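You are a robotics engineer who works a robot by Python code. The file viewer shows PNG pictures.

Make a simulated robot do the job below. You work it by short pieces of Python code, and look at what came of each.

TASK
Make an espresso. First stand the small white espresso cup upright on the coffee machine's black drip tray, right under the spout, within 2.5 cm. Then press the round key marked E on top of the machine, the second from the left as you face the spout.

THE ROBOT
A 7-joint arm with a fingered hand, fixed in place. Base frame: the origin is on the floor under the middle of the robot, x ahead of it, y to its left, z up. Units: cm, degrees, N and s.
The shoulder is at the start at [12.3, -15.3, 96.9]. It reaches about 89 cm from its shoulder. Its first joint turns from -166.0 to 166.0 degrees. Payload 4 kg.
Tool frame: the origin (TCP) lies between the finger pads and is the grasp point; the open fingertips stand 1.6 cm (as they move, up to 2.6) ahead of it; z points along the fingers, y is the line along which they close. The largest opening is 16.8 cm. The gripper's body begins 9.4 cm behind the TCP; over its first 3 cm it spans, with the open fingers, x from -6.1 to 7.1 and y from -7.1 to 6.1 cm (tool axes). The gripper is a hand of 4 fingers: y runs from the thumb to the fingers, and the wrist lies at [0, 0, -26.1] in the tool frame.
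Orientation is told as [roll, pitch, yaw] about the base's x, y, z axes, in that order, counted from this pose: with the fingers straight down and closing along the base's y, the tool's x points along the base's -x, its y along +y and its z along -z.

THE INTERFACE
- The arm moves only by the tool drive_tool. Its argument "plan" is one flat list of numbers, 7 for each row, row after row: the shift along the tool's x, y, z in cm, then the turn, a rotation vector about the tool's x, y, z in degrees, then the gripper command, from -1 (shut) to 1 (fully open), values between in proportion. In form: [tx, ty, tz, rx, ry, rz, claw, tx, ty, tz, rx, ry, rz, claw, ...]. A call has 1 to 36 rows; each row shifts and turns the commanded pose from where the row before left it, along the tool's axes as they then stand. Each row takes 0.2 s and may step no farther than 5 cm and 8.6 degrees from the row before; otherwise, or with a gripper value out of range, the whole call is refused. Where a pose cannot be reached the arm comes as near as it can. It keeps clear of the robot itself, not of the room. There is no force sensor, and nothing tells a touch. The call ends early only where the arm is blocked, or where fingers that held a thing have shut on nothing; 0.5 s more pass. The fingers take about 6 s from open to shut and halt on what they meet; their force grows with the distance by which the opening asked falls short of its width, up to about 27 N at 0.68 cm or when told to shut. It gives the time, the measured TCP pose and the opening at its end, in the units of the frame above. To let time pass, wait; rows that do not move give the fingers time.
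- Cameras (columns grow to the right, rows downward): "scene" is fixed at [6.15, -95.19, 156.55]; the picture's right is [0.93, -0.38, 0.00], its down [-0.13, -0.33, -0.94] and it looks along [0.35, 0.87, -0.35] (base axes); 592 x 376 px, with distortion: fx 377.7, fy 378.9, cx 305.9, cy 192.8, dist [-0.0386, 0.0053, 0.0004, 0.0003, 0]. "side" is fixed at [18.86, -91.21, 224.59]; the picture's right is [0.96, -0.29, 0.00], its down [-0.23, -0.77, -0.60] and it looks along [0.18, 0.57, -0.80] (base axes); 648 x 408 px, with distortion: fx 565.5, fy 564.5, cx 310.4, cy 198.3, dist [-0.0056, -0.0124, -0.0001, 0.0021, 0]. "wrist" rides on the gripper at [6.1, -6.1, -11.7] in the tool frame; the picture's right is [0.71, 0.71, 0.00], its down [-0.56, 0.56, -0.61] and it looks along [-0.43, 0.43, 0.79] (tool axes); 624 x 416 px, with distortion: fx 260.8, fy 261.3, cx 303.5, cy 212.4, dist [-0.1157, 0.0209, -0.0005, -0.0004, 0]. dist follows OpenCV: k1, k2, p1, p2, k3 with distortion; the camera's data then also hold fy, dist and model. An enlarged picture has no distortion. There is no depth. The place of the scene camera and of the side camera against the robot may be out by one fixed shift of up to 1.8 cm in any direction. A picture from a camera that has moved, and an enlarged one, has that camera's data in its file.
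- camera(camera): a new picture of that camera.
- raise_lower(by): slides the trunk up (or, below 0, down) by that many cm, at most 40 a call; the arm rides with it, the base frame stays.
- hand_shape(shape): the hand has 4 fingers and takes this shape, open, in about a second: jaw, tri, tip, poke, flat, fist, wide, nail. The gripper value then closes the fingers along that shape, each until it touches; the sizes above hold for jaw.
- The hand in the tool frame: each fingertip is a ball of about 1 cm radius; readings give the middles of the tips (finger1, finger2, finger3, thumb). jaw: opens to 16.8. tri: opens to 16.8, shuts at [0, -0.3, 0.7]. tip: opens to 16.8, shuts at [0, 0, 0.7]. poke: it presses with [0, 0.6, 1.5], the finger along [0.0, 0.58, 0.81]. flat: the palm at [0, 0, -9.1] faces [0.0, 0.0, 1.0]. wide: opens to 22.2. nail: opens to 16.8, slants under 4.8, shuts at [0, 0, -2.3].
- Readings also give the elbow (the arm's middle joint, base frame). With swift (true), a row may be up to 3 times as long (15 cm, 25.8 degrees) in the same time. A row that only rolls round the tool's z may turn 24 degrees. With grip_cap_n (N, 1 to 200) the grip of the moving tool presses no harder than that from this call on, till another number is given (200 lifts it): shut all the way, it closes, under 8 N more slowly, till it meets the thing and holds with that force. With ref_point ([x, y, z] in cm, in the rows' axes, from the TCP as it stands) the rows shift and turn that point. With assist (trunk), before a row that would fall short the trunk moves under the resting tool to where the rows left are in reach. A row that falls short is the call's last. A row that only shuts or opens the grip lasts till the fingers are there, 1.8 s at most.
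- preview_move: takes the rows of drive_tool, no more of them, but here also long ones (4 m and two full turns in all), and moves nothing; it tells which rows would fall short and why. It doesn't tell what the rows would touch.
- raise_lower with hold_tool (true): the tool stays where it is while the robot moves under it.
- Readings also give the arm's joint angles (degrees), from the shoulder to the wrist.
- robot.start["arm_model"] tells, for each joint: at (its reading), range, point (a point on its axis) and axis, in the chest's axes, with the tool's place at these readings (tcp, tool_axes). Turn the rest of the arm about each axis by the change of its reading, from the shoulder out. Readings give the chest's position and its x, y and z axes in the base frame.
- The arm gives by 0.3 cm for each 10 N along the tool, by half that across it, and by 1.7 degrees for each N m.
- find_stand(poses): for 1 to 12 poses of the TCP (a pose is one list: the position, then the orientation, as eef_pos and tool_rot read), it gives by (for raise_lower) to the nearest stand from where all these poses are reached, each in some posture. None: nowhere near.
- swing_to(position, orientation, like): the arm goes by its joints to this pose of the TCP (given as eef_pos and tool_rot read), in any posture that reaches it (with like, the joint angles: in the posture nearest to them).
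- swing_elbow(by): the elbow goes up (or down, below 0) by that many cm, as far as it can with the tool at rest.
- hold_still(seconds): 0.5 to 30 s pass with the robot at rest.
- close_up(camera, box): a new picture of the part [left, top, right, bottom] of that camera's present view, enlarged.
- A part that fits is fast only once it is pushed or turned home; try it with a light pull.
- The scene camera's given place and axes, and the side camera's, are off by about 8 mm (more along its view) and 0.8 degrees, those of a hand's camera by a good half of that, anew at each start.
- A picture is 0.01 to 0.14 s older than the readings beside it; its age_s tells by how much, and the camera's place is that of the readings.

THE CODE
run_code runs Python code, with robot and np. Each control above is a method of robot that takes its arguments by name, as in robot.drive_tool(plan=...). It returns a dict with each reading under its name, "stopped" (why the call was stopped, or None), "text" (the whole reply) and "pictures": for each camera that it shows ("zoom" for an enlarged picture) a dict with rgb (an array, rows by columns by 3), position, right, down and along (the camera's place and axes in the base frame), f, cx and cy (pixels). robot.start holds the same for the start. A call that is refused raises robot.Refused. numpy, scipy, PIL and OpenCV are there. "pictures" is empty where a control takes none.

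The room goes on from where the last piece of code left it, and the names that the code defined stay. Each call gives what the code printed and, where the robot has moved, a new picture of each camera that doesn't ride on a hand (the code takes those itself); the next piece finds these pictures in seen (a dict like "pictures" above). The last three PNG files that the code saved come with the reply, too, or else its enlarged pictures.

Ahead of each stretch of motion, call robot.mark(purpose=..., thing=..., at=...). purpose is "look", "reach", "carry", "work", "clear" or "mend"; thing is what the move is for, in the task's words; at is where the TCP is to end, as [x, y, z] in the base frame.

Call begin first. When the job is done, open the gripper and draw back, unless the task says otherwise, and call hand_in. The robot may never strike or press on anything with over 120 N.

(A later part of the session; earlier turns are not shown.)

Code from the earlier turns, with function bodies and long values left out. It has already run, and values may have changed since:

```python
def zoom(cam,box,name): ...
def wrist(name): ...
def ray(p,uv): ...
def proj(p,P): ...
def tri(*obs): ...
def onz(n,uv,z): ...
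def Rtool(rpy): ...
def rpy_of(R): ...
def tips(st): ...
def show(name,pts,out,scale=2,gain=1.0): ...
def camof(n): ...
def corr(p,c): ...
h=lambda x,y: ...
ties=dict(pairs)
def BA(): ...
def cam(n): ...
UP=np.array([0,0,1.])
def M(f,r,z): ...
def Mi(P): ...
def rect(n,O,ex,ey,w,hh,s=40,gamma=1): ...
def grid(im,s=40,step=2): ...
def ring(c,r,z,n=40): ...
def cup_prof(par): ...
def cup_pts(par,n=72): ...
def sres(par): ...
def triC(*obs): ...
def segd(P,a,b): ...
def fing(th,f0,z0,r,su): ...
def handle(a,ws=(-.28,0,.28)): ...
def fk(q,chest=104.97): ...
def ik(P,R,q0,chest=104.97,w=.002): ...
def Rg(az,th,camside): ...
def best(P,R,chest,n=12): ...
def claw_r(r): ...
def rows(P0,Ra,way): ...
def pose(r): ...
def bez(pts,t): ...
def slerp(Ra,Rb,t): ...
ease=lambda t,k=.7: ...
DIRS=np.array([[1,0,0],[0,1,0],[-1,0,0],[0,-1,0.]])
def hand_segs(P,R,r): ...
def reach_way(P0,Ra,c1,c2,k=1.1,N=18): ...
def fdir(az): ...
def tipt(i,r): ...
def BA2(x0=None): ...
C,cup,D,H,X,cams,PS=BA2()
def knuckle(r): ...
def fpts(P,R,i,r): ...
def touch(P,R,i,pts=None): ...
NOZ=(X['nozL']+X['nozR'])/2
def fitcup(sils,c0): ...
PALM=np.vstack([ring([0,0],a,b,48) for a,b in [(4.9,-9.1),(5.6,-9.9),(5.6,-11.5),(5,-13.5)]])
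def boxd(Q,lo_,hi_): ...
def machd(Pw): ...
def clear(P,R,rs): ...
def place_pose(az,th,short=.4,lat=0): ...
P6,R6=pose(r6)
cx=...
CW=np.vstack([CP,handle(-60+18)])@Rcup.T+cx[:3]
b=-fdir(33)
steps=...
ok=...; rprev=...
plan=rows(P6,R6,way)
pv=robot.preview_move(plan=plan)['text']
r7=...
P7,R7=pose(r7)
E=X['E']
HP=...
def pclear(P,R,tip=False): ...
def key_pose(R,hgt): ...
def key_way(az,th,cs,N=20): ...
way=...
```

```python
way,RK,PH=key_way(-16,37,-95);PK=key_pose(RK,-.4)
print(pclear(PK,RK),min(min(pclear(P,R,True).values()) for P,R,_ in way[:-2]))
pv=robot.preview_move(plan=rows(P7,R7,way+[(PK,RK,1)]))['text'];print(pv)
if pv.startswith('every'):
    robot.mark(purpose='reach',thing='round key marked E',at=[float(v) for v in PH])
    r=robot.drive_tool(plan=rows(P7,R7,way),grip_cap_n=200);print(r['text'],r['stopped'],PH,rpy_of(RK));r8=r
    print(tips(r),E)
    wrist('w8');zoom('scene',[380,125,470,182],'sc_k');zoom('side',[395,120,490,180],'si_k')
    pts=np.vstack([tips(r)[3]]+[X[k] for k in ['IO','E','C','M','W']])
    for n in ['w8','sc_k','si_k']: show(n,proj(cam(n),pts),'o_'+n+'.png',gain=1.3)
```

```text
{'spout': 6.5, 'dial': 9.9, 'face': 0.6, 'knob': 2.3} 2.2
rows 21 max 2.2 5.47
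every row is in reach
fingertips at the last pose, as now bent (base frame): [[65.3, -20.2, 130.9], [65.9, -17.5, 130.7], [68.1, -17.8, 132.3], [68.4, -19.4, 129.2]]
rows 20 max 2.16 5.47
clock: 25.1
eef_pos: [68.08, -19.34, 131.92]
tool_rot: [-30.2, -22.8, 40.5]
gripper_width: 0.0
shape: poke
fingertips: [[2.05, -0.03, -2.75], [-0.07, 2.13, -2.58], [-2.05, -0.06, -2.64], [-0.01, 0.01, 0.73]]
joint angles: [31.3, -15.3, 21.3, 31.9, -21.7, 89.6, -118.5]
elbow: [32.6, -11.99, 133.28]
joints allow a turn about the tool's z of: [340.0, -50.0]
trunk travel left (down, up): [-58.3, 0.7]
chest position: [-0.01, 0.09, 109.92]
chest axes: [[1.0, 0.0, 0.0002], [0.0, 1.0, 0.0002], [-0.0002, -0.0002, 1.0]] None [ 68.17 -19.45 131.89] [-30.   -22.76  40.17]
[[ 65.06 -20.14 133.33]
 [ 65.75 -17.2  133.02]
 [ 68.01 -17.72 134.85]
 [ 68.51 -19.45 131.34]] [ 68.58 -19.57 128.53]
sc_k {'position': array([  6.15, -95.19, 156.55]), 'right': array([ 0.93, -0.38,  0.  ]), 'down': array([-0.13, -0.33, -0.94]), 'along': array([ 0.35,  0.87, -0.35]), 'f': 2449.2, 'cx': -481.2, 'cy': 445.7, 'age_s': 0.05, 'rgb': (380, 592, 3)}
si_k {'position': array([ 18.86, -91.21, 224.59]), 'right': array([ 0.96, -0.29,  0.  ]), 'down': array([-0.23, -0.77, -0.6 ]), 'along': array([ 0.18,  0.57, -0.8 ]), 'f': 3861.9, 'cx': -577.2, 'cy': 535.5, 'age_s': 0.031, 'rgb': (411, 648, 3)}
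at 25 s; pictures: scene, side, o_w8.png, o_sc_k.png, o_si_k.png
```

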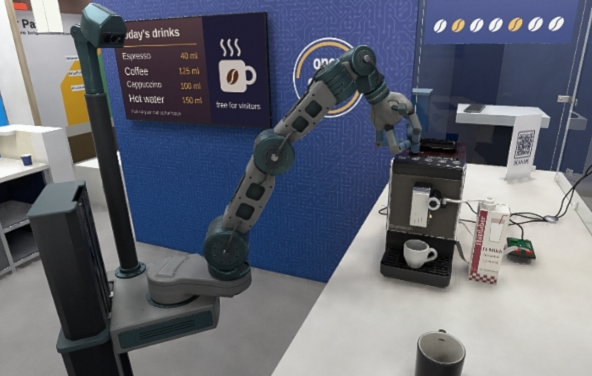

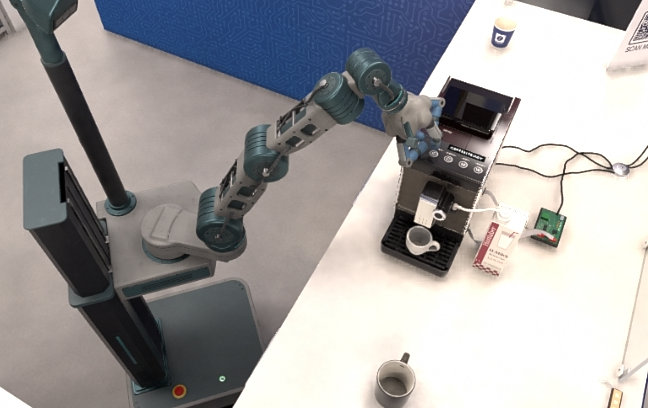

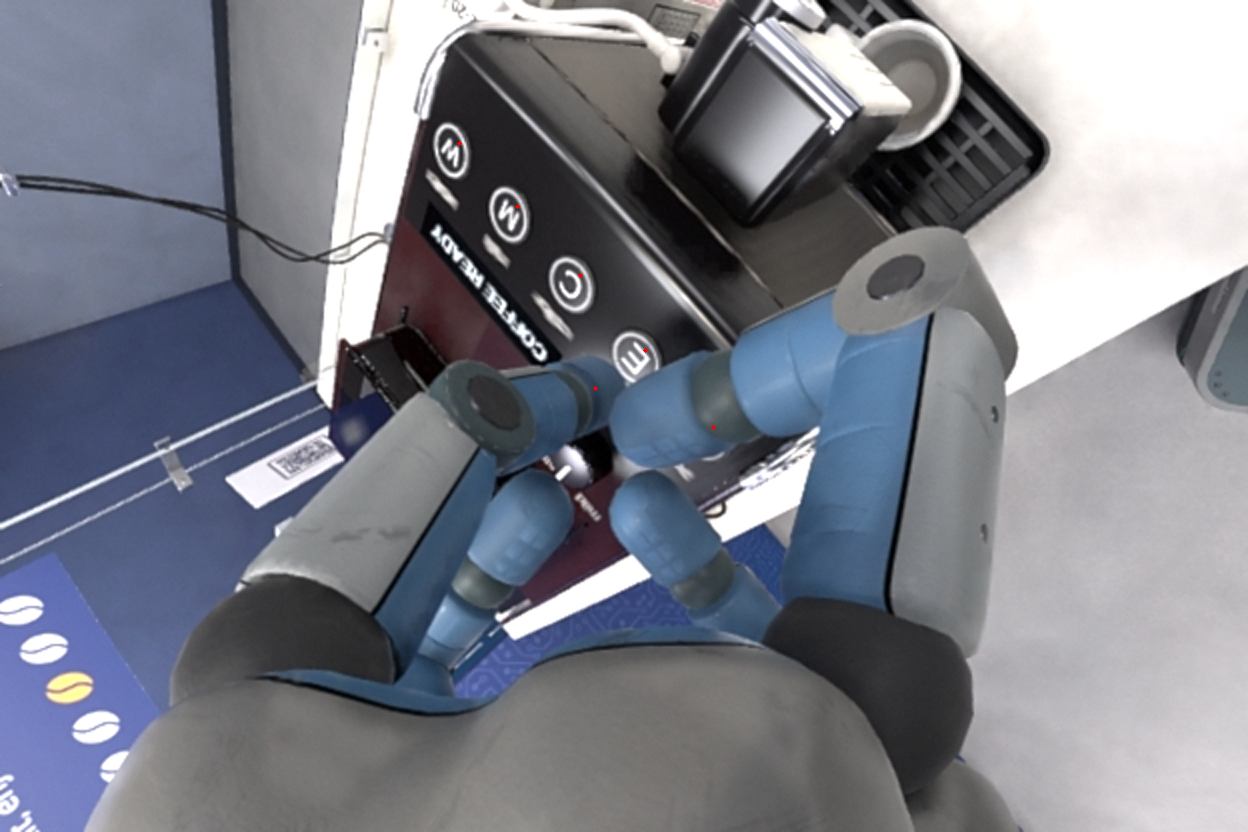

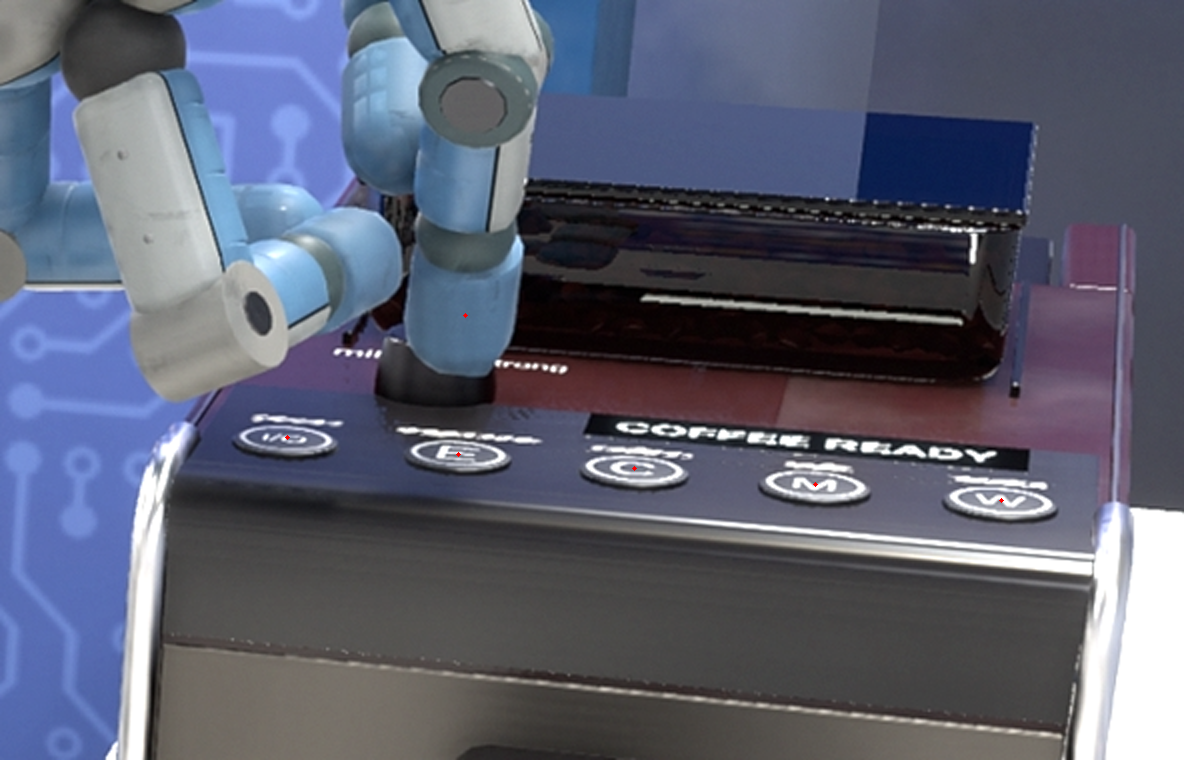

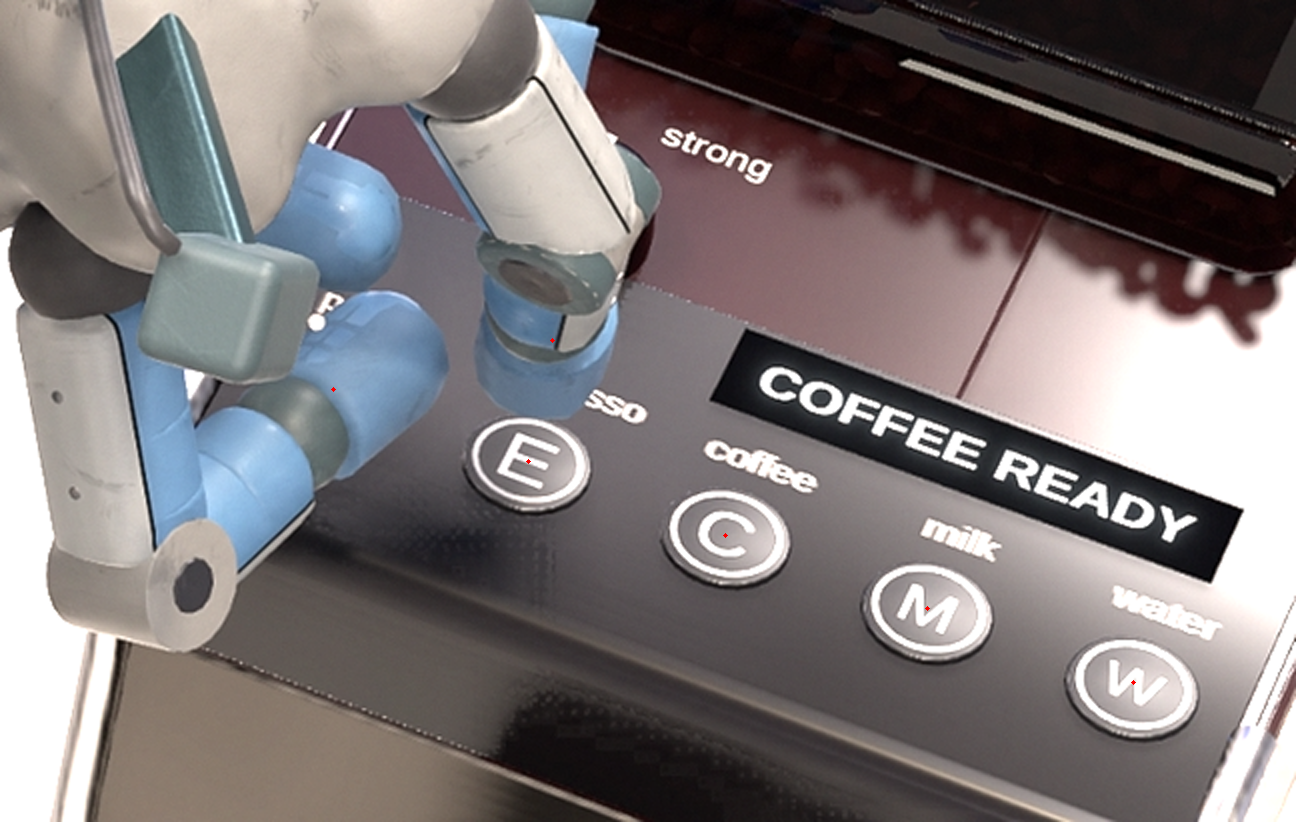

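```python
for k,uv in {'E':(635,356),'C':(571,284),'M':(509,214),'W':(451,150)}.items():
    P_,e_=triC(('w8',h(*uv)),ties[k][0]);print(k,P_,e_,P_-X[k],onz(cam('w8'),h(*uv),128.55)-X[k])
tp=triC(('sc_k',h(461,322)),('si_k',h(544,358)))[0];print('tip seen',tp,'read',tips(r8)[3],'E-tip',E-tp)
a=onz(cam('w8'),h(635,356),128.55);b_=onz(cam('w8'),h(451,150),128.55);print(np.linalg.norm(a-b_),np.linalg.norm(X['E']-X['W']),cam('w8')['position'])
```

```text
E [ 69.   -19.21 128.42] [0.1, 0.1] [ 0.42  0.36 -0.11] [0.43 0.25 0.02]
C [ 71.35 -21.61 128.48] [0.09, 0.09] [ 0.44  0.38 -0.1 ] [ 0.48  0.33 -0.03]
M [ 73.68 -24.06 128.53] [0.12, 0.12] [ 0.37  0.28 -0.04] [ 0.51  0.25 -0.02]
W [ 76.06 -26.47 128.57] [0.13, 0.13] [0.31 0.21 0.01] [ 0.54  0.17 -0.02]
tip seen [ 68.24 -19.71 131.28] read [ 68.51 -19.45 131.34] E-tip [ 0.33  0.14 -2.75]
10.245992212365039 10.107780805608993 [ 59.08 -25.73 141.73]
at 25 s; pictures: none, as the robot has not moved
```

```python
E=np.array([68.93,-19.3,128.56]);P8,R8=pose(r8)
PK=key_pose(R8,-.4)
way=[(key_pose(R8,1.1)*.75+(P8-.7*UP)*.25,R8,1),(key_pose(R8,.5),R8,1),(key_pose(R8,.1),R8,1),(key_pose(R8,-.2),R8,1),(PK,R8,1)]
robot.mark(purpose='work',thing='round key marked E',at=[float(v) for v in PK])
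r=robot.drive_tool(plan=rows(P8,R8,way));print(r['text'],r['stopped'],PK,tips(r));r9=r
zoom('side',[395,120,490,180],'si_k');zoom('scene',[380,125,470,182],'sc_k')
```

```text
rows 5 max 0.79 0.0
clock: 26.3
eef_pos: [68.4, -19.13, 130.07]
tool_rot: [-30.5, -23.1, 40.7]
gripper_width: 0.0
shape: poke
fingertips: [[2.05, -0.03, -2.75], [-0.07, 2.13, -2.58], [-2.05, -0.06, -2.64], [0.02, -0.1, 0.75]]
joint angles: [26.1, -3.4, 20.6, 36.0, -45.9, 84.2, -99.7]
elbow: [32.61, -12.31, 132.97]
joints allow a turn about the tool's z of: [360.0, -70.0]
trunk travel left (down, up): [-58.3, 0.7]
chest position: [-0.04, 0.14, 109.93]
chest axes: [[1.0, 0.0, 0.0005], [0.0, 1.0, -0.0003], [-0.0005, 0.0003, 1.0]] None [ 68.52 -19.18 129.72] [[ 65.37 -19.93 131.46]
 [ 66.06 -17.   131.15]
 [ 68.3  -17.51 132.99]
 [ 68.87 -19.34 129.51]]
si_k {'position': array([ 18.86, -91.21, 224.59]), 'right': array([ 0.96, -0.29,  0.  ]), 'down': array([-0.23, -0.77, -0.6 ]), 'along': array([ 0.18,  0.57, -0.8 ]), 'f': 3861.9, 'cx': -577.2, 'cy': 535.5, 'age_s': 0.026, 'rgb': (411, 648, 3)}
sc_k {'position': array([  6.15, -95.19, 156.55]), 'right': array([ 0.93, -0.38,  0.  ]), 'down': array([-0.13, -0.33, -0.94]), 'along': array([ 0.35,  0.87, -0.35]), 'f': 2449.2, 'cx': -481.2, 'cy': 445.7, 'age_s': 0.045, 'rgb': (380, 592, 3)}
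at 26 s; pictures: scene, side, si_k.png, sc_k.png
```

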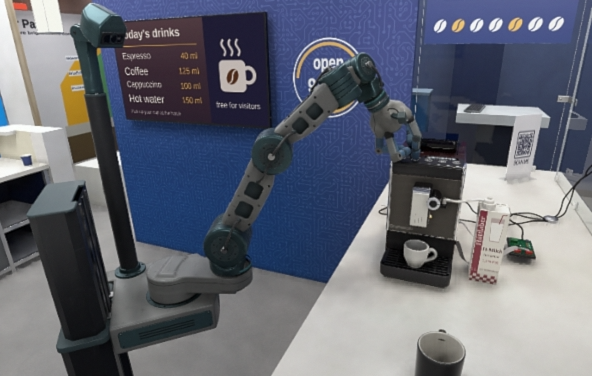

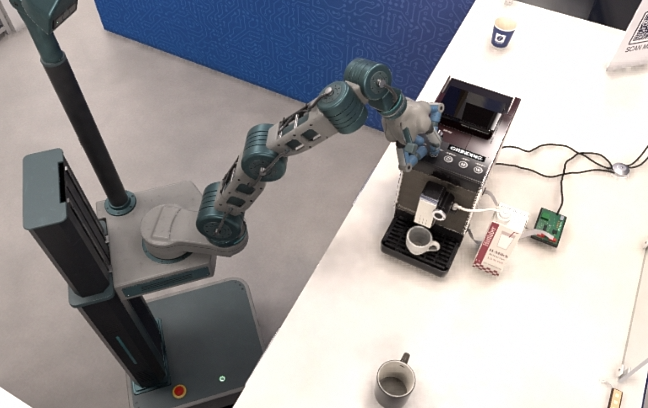

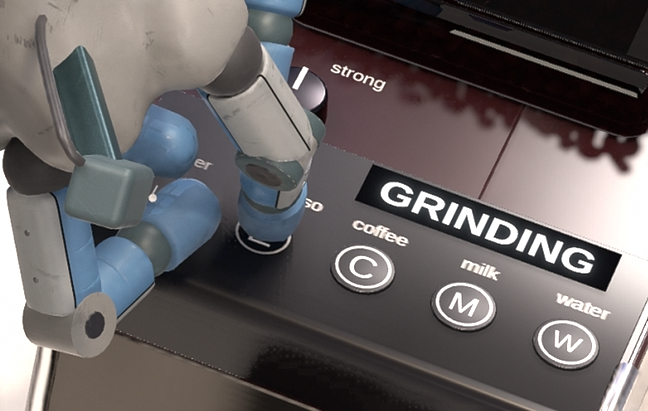

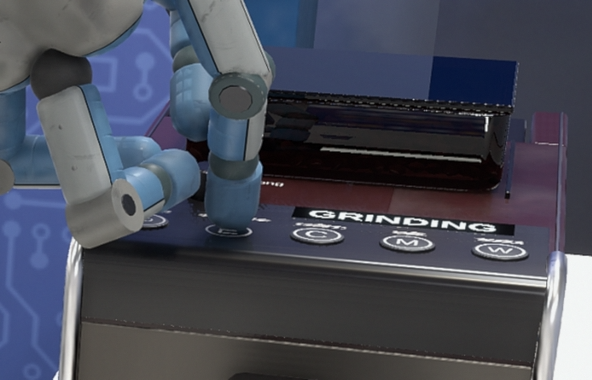

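```python
P9,R9=pose(r9)
Pe=P9+[-19,1,2.5];N=11;way=[]
for i in range(1,N+1):
    t=ease(i/N,.6);way.append((bez([P9,P9+[0,0,4.5],Pe+[10,0,1.5],Pe],t),slerp(R9,Rg(-16,32,-95),(t-.3)/.7),1))
print([min(pclear(P,R).values()) for P,R,_ in way])
plan=rows(P9,R9,way);pv=robot.preview_move(plan=plan)['text'];print(pv,clear(*way[-1][:2],[9.4]*4))
if pv.startswith('every'):
    robot.mark(purpose='clear',thing='round key marked E',at=[float(v) for v in Pe])
    r=robot.drive_tool(plan=plan);print(r['text'],r['stopped'])
    if r['stopped'] is None: r=robot.hand_shape(shape='jaw');print(r['gripper_width'])
    zoom('side',[385,130,495,280],'si_e');zoom('scene',[385,205,460,285],'sc_e')
```

```text
[1.6, 2.4, 3.3, 4.1, 4.7, 5.6, 7.1, 8.5, 10.1, 11.7, 12.8]
rows 11 max 2.86 0.94
every row is in reach
fingertips at the last pose, as now bent (base frame): [[46.7, -19.0, 134.0], [47.3, -16.1, 133.7], [49.8, -16.6, 135.3], [49.9, -18.4, 131.8]] {'spout': (25.3, 14.1), 'dial': (29.1, 17.3), 'face': (19.4, 8.8), 'tray': (39.7, 29.0)}
clock: 28.9
eef_pos: [49.4, -18.18, 132.51]
tool_rot: [-25.3, -19.8, 38.2]
gripper_width: 0.0
shape: poke
fingertips: [[2.05, -0.03, -2.75], [-0.07, 2.13, -2.58], [-2.05, -0.06, -2.64], [0.06, -0.02, 0.72]]
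joint angles: [50.1, -35.5, -12.0, 68.6, -26.0, 91.8, -112.6]
elbow: [14.74, -12.24, 136.26]
joints allow a turn about the tool's z of: [360.0, -80.0]
trunk travel left (down, up): [-58.3, 0.7]
chest position: [0.03, 0.11, 109.92]
chest axes: [[1.0, 0.0, -0.0002], [0.0, 1.0, -0.0001], [0.0002, 0.0001, 1.0]] None
16.73
si_e {'position': array([ 18.86, -91.21, 224.59]), 'right': array([ 0.96, -0.29,  0.  ]), 'down': array([-0.23, -0.77, -0.6 ]), 'along': array([ 0.18,  0.57, -0.8 ]), 'f': 1546.1, 'cx': -30.0, 'cy': 186.8, 'age_s': 0.046, 'rgb': (411, 648, 3)}
sc_e {'position': array([  6.15, -95.19, 156.55]), 'right': array([ 0.93, -0.38,  0.  ]), 'down': array([-0.13, -0.33, -0.94]), 'along': array([ 0.35,  0.87, -0.35]), 'f': 1783.2, 'cx': -257.6, 'cy': -57.6, 'age_s': 0.032, 'rgb': (380, 592, 3)}
at 30 s; pictures: scene, side, si_e.png, sc_e.png
```

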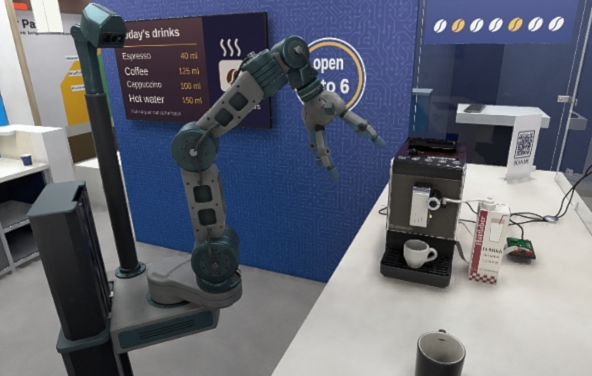

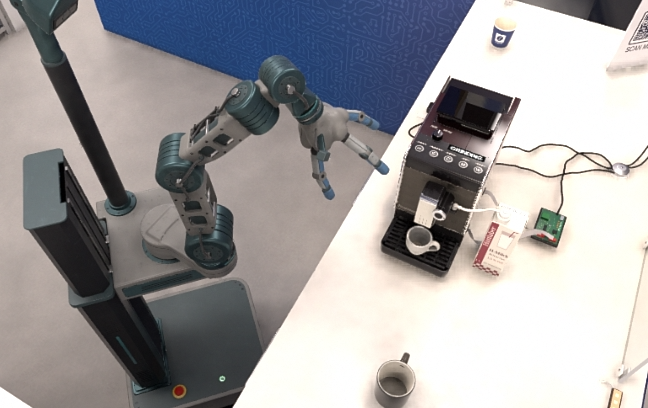

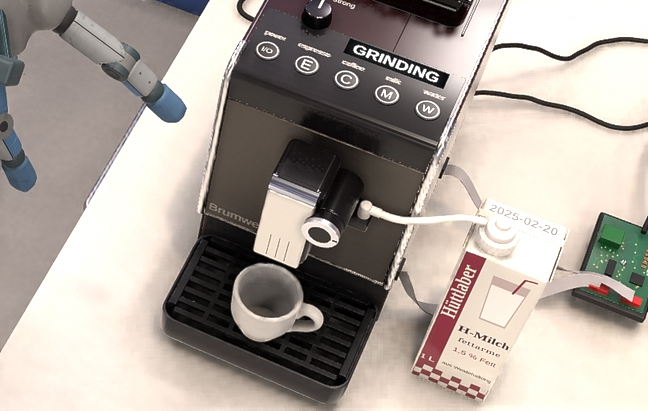

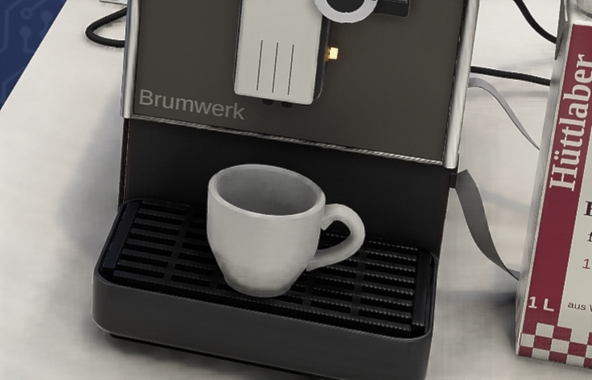

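```python
robot.hold_still(seconds=12)
zoom('side',[385,130,495,280],'si_e');zoom('scene',[385,205,460,285],'sc_e')
```

```text
si_e {'position': array([ 18.86, -91.21, 224.59]), 'right': array([ 0.96, -0.29,  0.  ]), 'down': array([-0.23, -0.77, -0.6 ]), 'along': array([ 0.18,  0.57, -0.8 ]), 'f': 1546.1, 'cx': -30.0, 'cy': 186.8, 'age_s': 0.032, 'rgb': (411, 648, 3)}
sc_e {'position': array([  6.15, -95.19, 156.55]), 'right': array([ 0.93, -0.38,  0.  ]), 'down': array([-0.13, -0.33, -0.94]), 'along': array([ 0.35,  0.87, -0.35]), 'f': 1783.2, 'cx': -257.6, 'cy': -57.6, 'age_s': 0.051, 'rgb': (380, 592, 3)}
at 42 s; pictures: scene, side, si_e.png, sc_e.png
```

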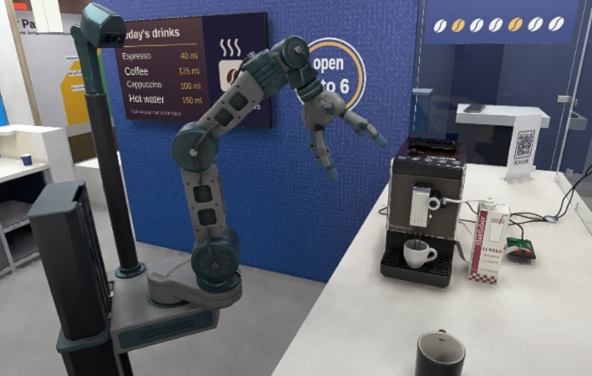

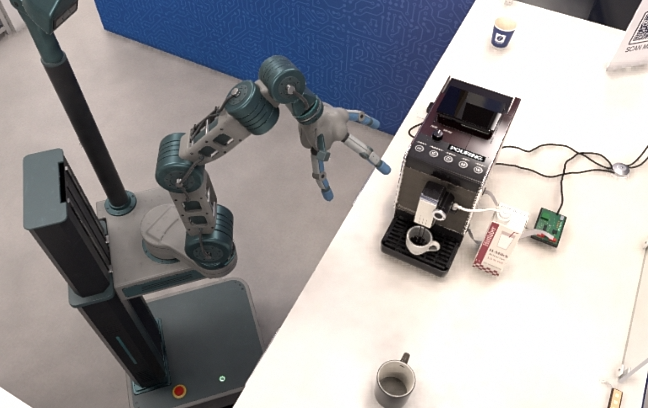

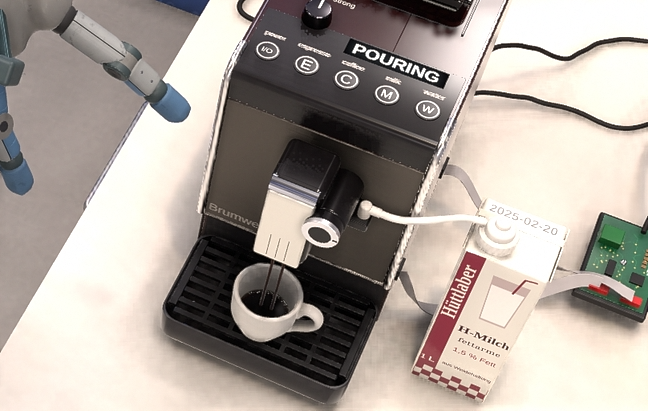

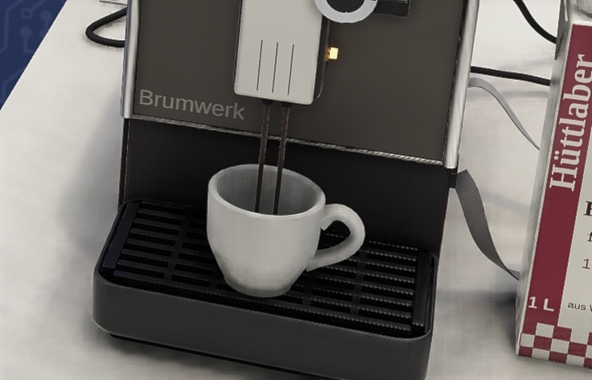

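```python
robot.hold_still(seconds=12)
zoom('side',[385,130,495,280],'si_e');zoom('scene',[385,205,460,285],'sc_e')
rim=triC(('sc_e',(266,190)),('si_e',(267,291)))[0];print(rim,NOZ,np.linalg.norm((rim-NOZ)[:2]))
```

```text
si_e {'position': array([ 18.86, -91.21, 224.59]), 'right': array([ 0.96, -0.29,  0.  ]), 'down': array([-0.23, -0.77, -0.6 ]), 'along': array([ 0.18,  0.57, -0.8 ]), 'f': 1546.1, 'cx': -30.0, 'cy': 186.8, 'age_s': 0.051, 'rgb': (411, 648, 3)}
sc_e {'position': array([  6.15, -95.19, 156.55]), 'right': array([ 0.93, -0.38,  0.  ]), 'down': array([-0.13, -0.33, -0.94]), 'along': array([ 0.35,  0.87, -0.35]), 'f': 1783.2, 'cx': -257.6, 'cy': -57.6, 'age_s': 0.037, 'rgb': (380, 592, 3)}
[ 65.03 -27.53 108.14] [ 65.59 -27.08 112.97] 0.7197044452113307
at 54 s; pictures: scene, side, si_e.png, sc_e.png
```

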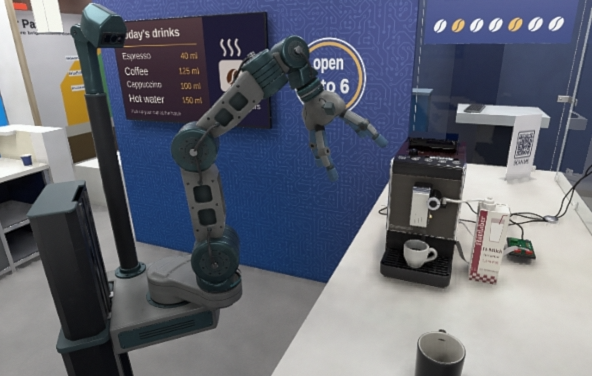

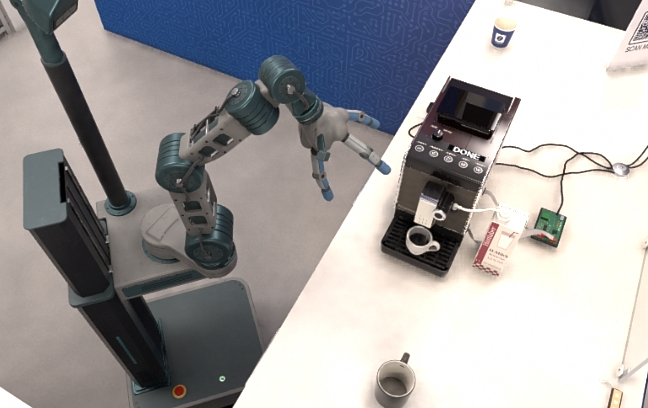

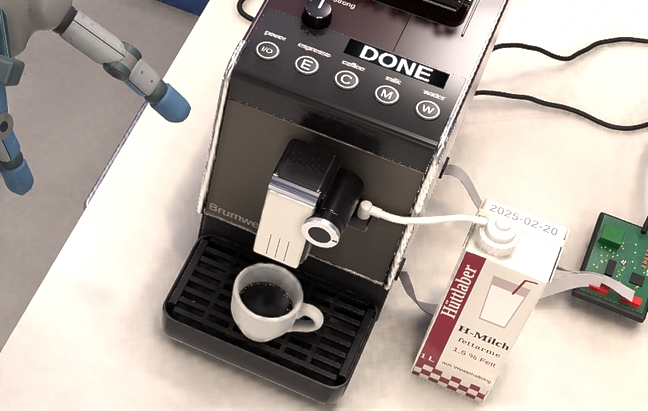

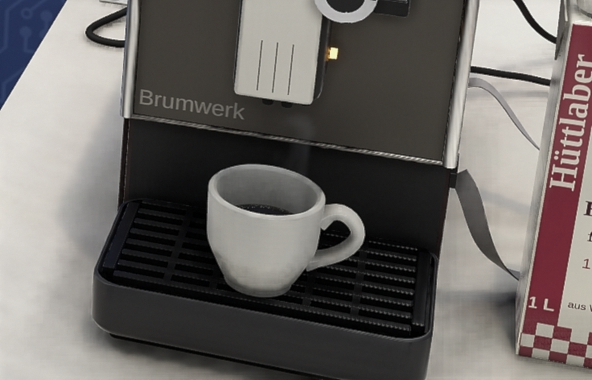

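Request:
hand_in()

```text
Handed in.
```

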